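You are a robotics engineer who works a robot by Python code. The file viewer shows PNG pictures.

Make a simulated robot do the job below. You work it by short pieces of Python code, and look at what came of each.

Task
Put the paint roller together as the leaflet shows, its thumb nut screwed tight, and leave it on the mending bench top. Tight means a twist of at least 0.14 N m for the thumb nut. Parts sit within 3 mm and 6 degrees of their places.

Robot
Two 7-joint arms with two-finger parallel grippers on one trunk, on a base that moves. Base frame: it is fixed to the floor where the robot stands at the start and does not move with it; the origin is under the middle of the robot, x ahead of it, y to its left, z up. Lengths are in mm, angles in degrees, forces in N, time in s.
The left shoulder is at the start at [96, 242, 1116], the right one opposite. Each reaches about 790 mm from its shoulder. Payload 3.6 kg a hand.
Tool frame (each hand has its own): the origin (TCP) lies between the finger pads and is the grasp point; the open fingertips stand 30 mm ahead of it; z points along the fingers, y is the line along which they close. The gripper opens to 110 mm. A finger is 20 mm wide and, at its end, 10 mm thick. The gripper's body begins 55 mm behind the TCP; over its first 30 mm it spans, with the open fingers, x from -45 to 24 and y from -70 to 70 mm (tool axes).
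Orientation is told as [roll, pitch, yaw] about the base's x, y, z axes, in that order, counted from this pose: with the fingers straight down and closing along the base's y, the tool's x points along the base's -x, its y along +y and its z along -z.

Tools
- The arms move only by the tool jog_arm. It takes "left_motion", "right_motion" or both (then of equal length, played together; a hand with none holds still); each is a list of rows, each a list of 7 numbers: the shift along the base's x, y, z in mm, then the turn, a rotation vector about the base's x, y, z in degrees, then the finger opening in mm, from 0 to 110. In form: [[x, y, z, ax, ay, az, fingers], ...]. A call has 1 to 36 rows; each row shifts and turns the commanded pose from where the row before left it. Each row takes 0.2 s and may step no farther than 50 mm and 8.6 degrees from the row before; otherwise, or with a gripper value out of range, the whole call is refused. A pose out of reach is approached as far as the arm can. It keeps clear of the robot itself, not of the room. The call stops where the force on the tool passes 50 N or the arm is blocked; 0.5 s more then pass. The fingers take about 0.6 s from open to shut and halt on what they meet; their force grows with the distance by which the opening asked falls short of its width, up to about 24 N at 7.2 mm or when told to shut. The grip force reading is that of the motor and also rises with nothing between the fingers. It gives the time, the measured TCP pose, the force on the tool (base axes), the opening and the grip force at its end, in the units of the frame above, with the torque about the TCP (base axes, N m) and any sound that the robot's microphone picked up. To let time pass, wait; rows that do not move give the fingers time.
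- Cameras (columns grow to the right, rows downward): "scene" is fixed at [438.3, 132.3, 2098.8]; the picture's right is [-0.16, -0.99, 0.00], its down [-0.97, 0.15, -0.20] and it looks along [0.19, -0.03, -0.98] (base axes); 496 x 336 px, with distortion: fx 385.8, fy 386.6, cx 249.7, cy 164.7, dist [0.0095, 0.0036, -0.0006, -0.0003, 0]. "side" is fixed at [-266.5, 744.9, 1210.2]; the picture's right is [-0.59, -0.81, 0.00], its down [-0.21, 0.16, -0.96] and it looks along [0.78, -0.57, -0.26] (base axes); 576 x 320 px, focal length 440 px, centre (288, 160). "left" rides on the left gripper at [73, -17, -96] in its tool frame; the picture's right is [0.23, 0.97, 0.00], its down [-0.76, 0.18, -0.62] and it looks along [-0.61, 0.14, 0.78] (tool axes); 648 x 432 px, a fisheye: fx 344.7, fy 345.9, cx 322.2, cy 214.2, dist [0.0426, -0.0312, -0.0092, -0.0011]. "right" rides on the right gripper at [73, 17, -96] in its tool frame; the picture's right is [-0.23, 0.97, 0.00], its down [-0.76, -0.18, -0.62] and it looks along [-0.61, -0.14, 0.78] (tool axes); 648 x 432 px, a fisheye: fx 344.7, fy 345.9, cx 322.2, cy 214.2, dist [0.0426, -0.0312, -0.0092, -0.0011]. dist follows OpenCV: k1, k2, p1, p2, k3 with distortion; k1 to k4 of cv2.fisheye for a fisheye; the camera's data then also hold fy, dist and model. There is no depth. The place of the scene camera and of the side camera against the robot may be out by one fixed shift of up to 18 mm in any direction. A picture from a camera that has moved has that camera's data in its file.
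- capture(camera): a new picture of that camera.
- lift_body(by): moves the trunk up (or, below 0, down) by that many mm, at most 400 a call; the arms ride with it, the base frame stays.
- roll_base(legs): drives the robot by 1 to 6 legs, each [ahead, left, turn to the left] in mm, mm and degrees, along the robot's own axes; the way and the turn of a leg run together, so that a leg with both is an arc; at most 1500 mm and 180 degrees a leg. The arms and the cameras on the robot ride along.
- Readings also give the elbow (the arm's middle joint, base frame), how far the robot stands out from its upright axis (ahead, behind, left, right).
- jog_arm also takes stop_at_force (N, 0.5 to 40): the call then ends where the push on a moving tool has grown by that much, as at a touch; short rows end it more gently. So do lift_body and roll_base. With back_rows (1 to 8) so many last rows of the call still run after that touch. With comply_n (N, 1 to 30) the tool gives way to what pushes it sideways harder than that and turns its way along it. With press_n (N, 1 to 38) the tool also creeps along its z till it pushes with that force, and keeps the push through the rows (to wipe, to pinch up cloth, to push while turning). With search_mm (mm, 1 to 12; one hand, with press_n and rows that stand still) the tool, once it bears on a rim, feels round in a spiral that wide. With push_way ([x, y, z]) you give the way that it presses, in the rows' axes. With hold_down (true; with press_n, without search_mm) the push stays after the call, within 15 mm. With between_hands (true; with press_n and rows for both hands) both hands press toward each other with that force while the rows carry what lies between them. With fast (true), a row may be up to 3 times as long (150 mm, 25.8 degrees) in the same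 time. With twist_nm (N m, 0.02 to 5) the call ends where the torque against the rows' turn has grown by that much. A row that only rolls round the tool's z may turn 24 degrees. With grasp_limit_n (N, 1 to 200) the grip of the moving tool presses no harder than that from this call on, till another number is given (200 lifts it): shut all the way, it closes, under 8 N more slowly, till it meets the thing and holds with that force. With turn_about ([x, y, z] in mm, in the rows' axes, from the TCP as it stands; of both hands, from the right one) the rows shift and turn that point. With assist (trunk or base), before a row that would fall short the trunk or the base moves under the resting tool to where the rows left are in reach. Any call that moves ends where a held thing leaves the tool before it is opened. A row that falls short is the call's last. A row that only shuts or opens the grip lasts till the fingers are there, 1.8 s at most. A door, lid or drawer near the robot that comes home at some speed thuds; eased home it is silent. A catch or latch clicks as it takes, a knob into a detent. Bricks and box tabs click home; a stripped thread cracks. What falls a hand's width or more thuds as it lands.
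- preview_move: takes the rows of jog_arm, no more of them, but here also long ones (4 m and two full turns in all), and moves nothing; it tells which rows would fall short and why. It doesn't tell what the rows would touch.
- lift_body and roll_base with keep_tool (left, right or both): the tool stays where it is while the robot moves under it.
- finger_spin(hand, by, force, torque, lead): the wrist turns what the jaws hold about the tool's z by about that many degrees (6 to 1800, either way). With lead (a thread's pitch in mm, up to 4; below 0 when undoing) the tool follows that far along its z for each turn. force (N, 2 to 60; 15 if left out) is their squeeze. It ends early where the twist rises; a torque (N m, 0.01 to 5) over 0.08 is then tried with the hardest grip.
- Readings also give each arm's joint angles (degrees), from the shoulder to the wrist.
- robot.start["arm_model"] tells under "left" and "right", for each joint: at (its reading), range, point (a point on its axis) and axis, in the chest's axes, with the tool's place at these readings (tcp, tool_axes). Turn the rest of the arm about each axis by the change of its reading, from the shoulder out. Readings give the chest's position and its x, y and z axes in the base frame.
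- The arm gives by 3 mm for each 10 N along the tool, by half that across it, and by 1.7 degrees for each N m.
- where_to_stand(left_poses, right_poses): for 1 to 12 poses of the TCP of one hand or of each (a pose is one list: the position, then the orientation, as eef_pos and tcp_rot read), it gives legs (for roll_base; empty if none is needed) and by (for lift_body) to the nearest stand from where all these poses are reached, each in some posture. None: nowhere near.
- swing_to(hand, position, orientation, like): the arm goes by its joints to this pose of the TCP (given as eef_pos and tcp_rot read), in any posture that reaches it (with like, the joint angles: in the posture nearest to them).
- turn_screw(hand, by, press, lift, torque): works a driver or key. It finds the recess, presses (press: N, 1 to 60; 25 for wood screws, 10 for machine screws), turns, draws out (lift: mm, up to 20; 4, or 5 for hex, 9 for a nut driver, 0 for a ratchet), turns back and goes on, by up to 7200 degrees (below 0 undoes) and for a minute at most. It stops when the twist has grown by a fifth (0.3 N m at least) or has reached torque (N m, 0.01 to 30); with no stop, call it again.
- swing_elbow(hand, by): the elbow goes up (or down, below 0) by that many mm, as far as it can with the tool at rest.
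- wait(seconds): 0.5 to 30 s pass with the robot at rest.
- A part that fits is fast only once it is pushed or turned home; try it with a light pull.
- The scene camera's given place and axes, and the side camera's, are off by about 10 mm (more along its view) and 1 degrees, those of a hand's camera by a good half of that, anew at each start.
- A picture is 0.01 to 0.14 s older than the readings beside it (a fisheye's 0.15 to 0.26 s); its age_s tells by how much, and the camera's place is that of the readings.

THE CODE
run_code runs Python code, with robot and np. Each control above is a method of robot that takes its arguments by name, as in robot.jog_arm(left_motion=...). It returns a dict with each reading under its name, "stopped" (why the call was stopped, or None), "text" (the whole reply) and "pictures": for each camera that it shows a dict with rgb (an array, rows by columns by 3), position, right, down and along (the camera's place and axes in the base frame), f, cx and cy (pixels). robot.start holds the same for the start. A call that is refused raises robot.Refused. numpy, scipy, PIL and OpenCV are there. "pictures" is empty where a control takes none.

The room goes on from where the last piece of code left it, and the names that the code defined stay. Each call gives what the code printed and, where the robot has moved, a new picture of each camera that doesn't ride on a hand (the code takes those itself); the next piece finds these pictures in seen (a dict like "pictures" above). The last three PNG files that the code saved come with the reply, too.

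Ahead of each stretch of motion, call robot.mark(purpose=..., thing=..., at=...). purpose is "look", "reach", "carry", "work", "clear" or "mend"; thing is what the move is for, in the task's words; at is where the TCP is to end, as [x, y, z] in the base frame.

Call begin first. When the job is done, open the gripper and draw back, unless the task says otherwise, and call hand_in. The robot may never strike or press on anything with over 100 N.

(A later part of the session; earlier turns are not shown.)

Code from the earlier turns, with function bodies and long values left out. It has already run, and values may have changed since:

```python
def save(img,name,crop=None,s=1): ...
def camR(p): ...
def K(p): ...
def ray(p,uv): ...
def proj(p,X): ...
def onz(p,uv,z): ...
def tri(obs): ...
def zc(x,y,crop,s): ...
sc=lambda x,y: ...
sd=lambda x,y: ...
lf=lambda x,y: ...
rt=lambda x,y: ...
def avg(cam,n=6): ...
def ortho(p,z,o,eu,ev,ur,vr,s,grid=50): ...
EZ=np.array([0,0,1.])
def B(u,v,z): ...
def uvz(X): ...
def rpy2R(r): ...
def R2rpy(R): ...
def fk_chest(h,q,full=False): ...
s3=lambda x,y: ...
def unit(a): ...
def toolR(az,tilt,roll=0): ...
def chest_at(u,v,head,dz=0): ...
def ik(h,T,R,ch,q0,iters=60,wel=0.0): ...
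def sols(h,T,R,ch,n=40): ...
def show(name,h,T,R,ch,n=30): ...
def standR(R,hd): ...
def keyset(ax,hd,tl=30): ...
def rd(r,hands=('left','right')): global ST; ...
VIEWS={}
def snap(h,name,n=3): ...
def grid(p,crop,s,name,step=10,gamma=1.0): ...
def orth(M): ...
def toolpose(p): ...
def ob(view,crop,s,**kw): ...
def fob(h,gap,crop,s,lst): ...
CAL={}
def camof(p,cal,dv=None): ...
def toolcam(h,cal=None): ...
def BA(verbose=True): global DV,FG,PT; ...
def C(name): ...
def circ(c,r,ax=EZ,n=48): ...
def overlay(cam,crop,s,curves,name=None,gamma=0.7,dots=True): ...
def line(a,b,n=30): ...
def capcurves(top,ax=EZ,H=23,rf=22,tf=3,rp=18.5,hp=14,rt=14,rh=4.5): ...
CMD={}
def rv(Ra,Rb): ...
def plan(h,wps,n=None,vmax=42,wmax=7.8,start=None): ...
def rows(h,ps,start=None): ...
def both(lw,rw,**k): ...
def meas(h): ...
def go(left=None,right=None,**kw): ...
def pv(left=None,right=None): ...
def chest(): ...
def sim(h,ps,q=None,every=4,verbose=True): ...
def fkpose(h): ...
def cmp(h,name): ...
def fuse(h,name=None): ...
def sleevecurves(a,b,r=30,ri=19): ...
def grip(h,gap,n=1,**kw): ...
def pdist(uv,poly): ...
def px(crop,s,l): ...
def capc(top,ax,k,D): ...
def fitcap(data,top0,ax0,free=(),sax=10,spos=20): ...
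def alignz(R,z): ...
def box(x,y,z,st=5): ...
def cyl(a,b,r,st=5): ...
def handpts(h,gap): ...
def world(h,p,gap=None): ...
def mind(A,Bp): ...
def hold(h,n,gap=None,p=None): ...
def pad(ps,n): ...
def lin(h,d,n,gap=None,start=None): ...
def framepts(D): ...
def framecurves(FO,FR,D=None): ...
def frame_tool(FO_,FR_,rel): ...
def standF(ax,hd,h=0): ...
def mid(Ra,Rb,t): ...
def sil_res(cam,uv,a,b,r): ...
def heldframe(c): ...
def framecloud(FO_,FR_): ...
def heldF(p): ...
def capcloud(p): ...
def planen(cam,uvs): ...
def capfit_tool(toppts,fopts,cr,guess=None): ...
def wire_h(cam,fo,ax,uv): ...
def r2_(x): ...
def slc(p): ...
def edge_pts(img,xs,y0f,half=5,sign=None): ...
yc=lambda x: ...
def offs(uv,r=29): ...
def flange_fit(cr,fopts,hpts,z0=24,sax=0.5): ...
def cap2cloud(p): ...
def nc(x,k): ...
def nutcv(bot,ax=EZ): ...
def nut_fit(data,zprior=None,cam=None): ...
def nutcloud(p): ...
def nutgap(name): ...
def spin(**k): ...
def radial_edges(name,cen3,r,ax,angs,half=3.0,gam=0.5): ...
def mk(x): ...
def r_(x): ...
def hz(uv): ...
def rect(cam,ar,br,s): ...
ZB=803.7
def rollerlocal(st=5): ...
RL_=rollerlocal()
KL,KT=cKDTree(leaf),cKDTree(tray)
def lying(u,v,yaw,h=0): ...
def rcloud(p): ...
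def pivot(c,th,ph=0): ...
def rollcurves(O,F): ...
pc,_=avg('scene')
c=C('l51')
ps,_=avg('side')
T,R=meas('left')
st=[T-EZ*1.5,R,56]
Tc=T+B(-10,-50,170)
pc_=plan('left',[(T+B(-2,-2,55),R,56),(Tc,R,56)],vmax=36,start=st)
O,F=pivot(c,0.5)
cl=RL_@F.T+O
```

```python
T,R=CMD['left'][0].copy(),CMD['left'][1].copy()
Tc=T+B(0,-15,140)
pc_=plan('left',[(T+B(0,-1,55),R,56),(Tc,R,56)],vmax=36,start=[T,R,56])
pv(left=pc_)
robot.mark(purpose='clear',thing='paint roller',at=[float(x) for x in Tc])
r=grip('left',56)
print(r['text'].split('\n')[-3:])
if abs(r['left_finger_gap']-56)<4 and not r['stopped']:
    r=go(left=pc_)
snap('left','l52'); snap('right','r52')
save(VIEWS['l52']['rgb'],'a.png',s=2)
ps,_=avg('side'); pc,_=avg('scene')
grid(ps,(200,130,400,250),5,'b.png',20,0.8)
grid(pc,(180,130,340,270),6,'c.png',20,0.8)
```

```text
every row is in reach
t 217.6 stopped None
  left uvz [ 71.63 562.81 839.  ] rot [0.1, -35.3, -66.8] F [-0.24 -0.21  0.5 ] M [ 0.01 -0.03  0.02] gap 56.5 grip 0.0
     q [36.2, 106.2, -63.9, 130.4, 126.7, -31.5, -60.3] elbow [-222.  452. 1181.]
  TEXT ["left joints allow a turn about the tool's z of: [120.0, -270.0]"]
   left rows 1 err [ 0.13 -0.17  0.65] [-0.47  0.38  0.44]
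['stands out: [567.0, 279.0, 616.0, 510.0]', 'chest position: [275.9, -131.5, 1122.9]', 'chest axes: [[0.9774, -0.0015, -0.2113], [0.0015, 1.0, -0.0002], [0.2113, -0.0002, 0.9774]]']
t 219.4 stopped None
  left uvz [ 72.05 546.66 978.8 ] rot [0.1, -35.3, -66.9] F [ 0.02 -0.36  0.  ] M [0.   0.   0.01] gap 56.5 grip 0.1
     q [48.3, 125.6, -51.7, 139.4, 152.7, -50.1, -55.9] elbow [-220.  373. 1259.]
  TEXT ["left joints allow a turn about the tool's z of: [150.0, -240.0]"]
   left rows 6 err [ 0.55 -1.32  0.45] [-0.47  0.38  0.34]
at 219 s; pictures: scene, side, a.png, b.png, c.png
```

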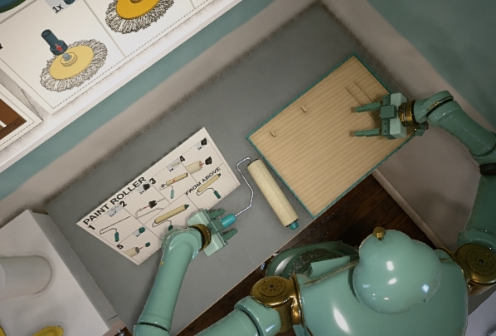

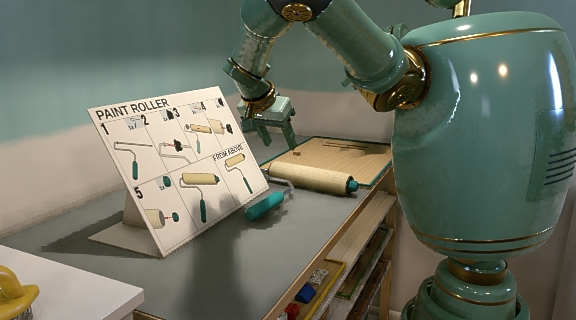

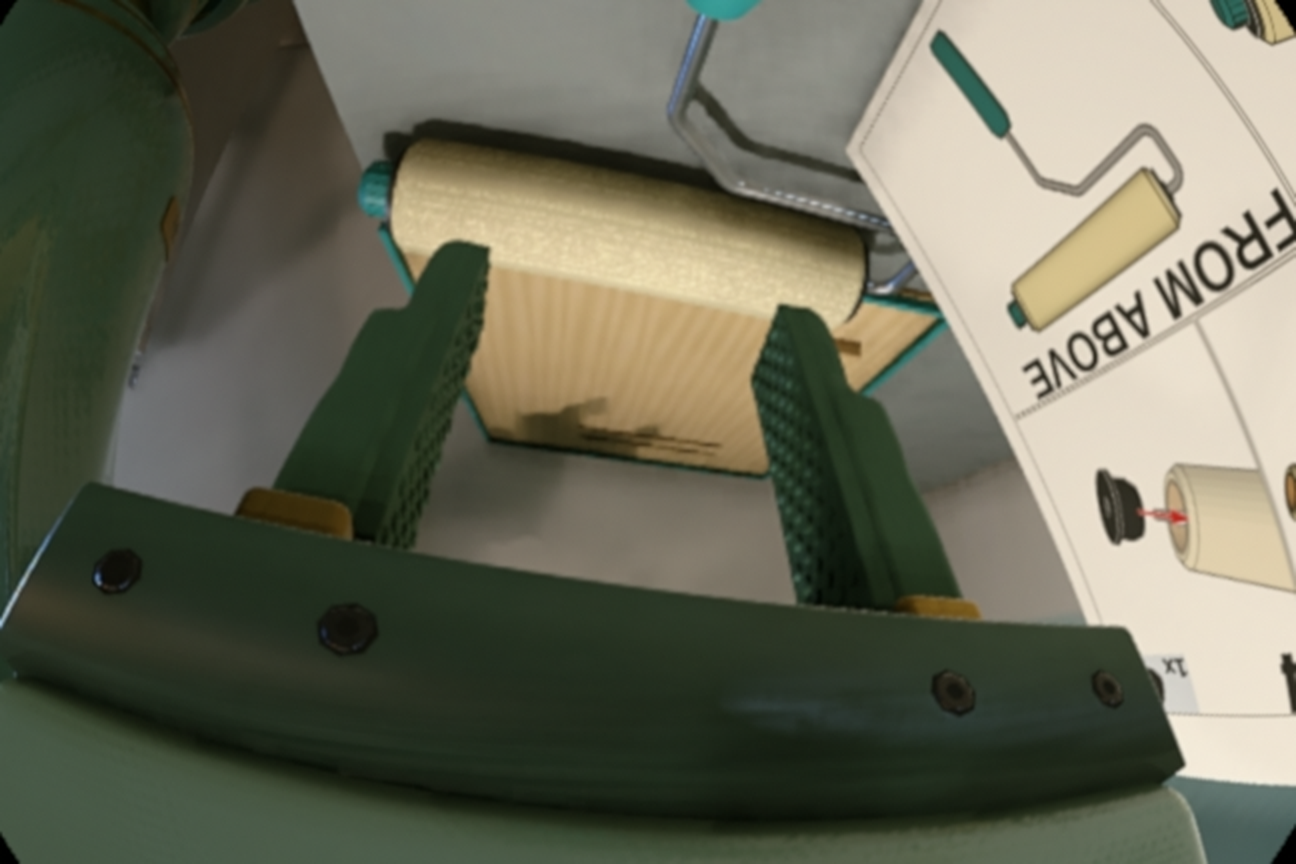

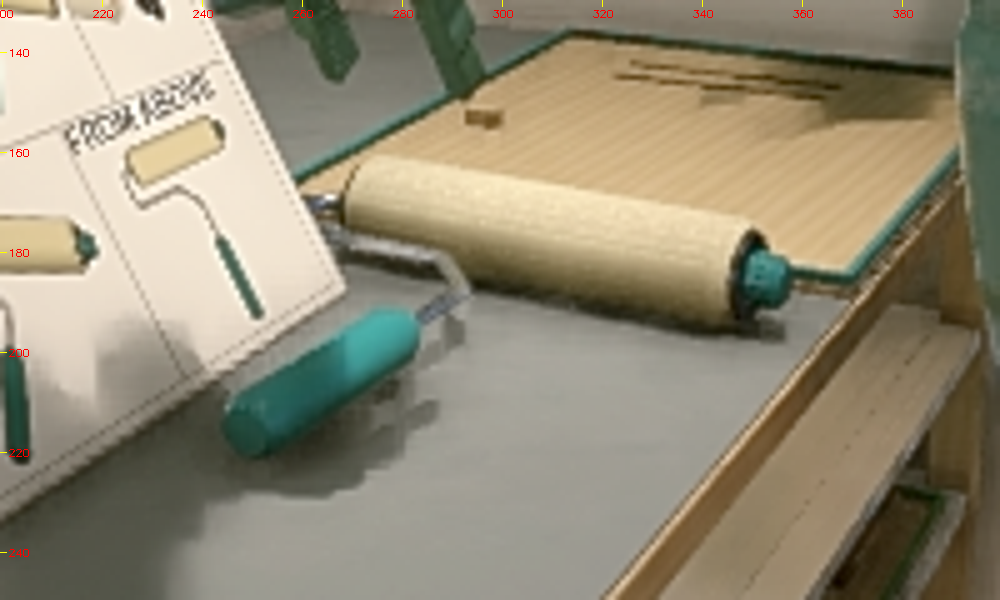

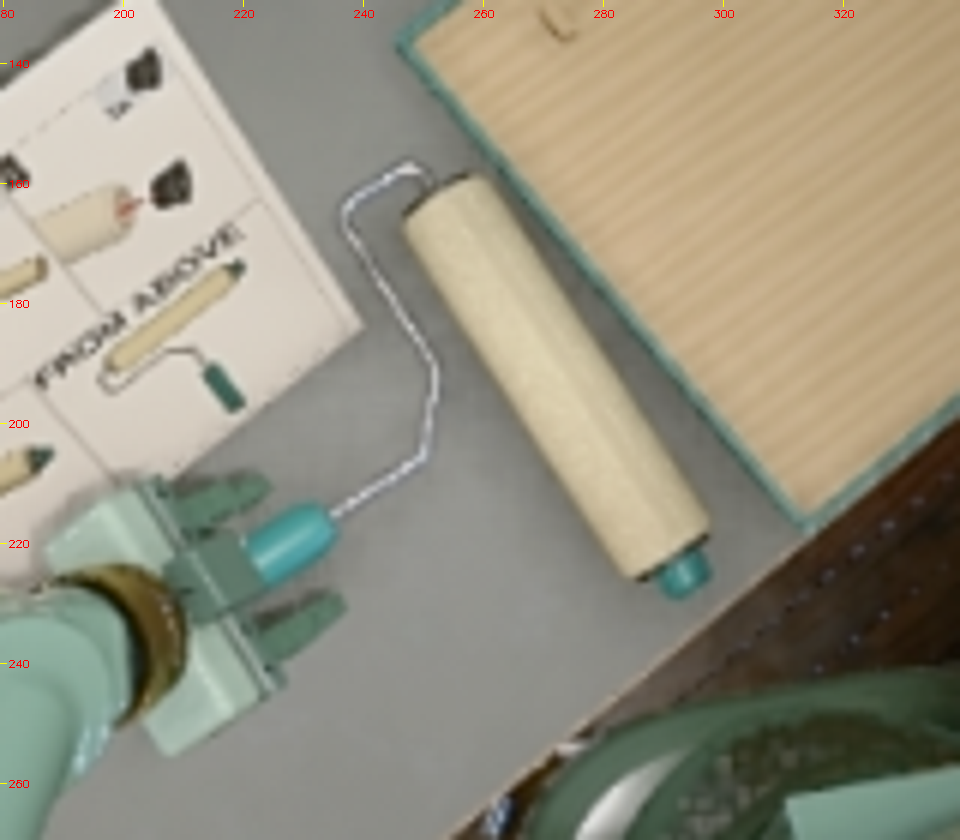

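```python
pl2,_=avg('left',8)
a=grid(pl2,(165,55,245,135),8,'t1.png',10,0.7); b=grid(pl2,(395,90,475,170),8,'t2.png',10,0.7)
save(np.concatenate([a,b],1),'a.png')
pc2,_=avg('scene'); ps2,_=avg('side')
print('change since release', np.abs(pc2['rgb'][140:240,220:310].astype(float)-pc['rgb'][140:240,220:310]).mean())
s0=robot.start['pictures']
save(np.concatenate([s0['scene']['rgb'],pc2['rgb']],1),'b.png',s=1.6)
save(np.concatenate([s0['side']['rgb'],ps2['rgb']],1),'c.png',s=1.4)
```

```text
change since release 0.3505185185185185
at 219 s; pictures: a.png, b.png, c.png
```

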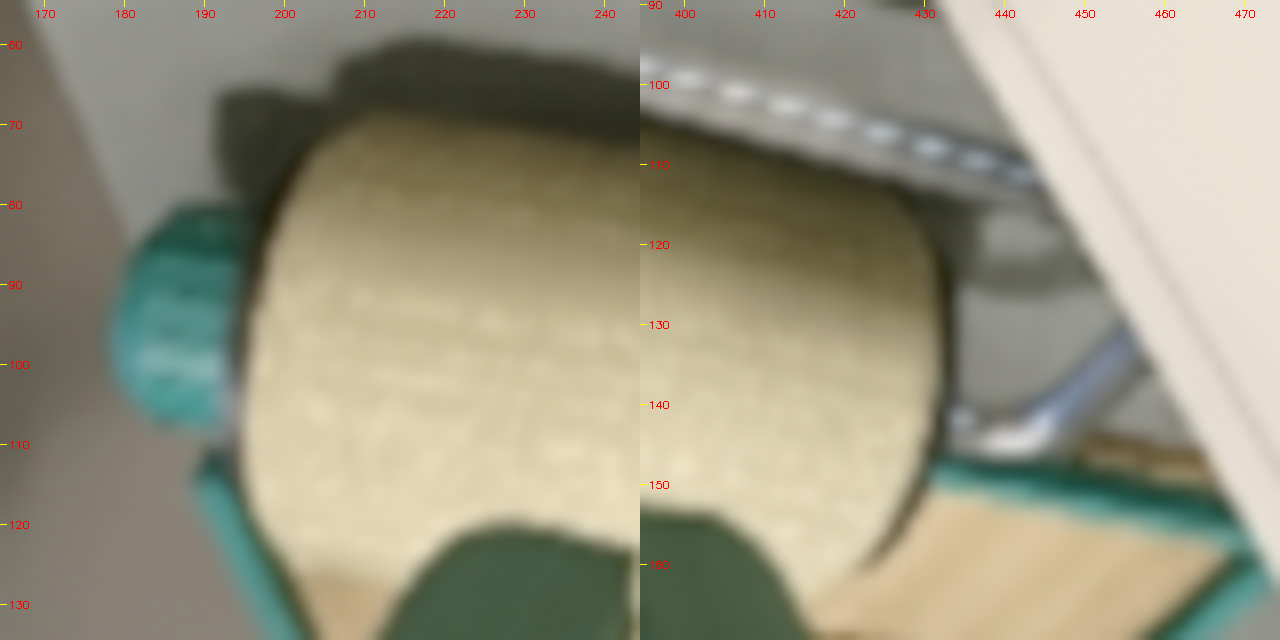

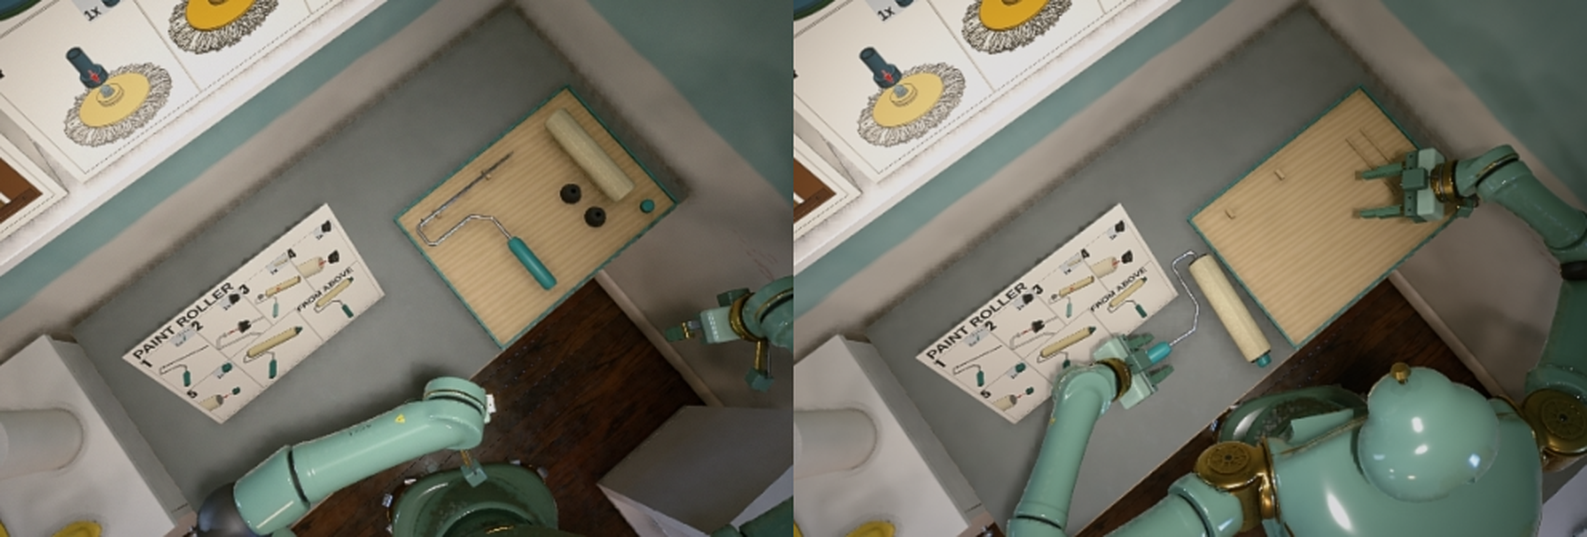

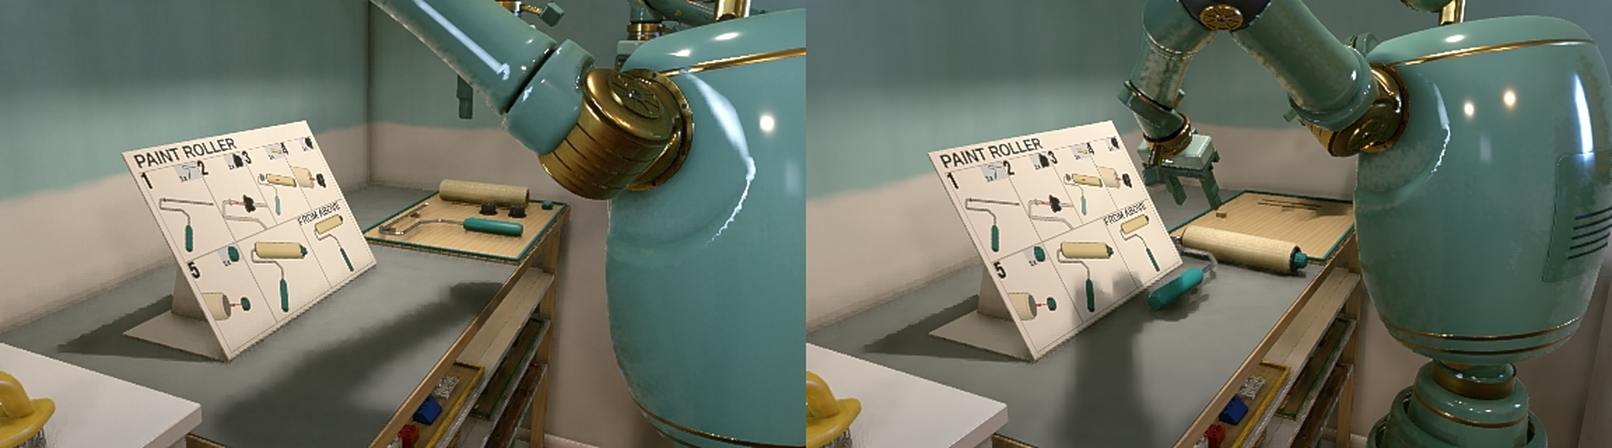

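Request:
hand_in()

```text
Handed in.
```

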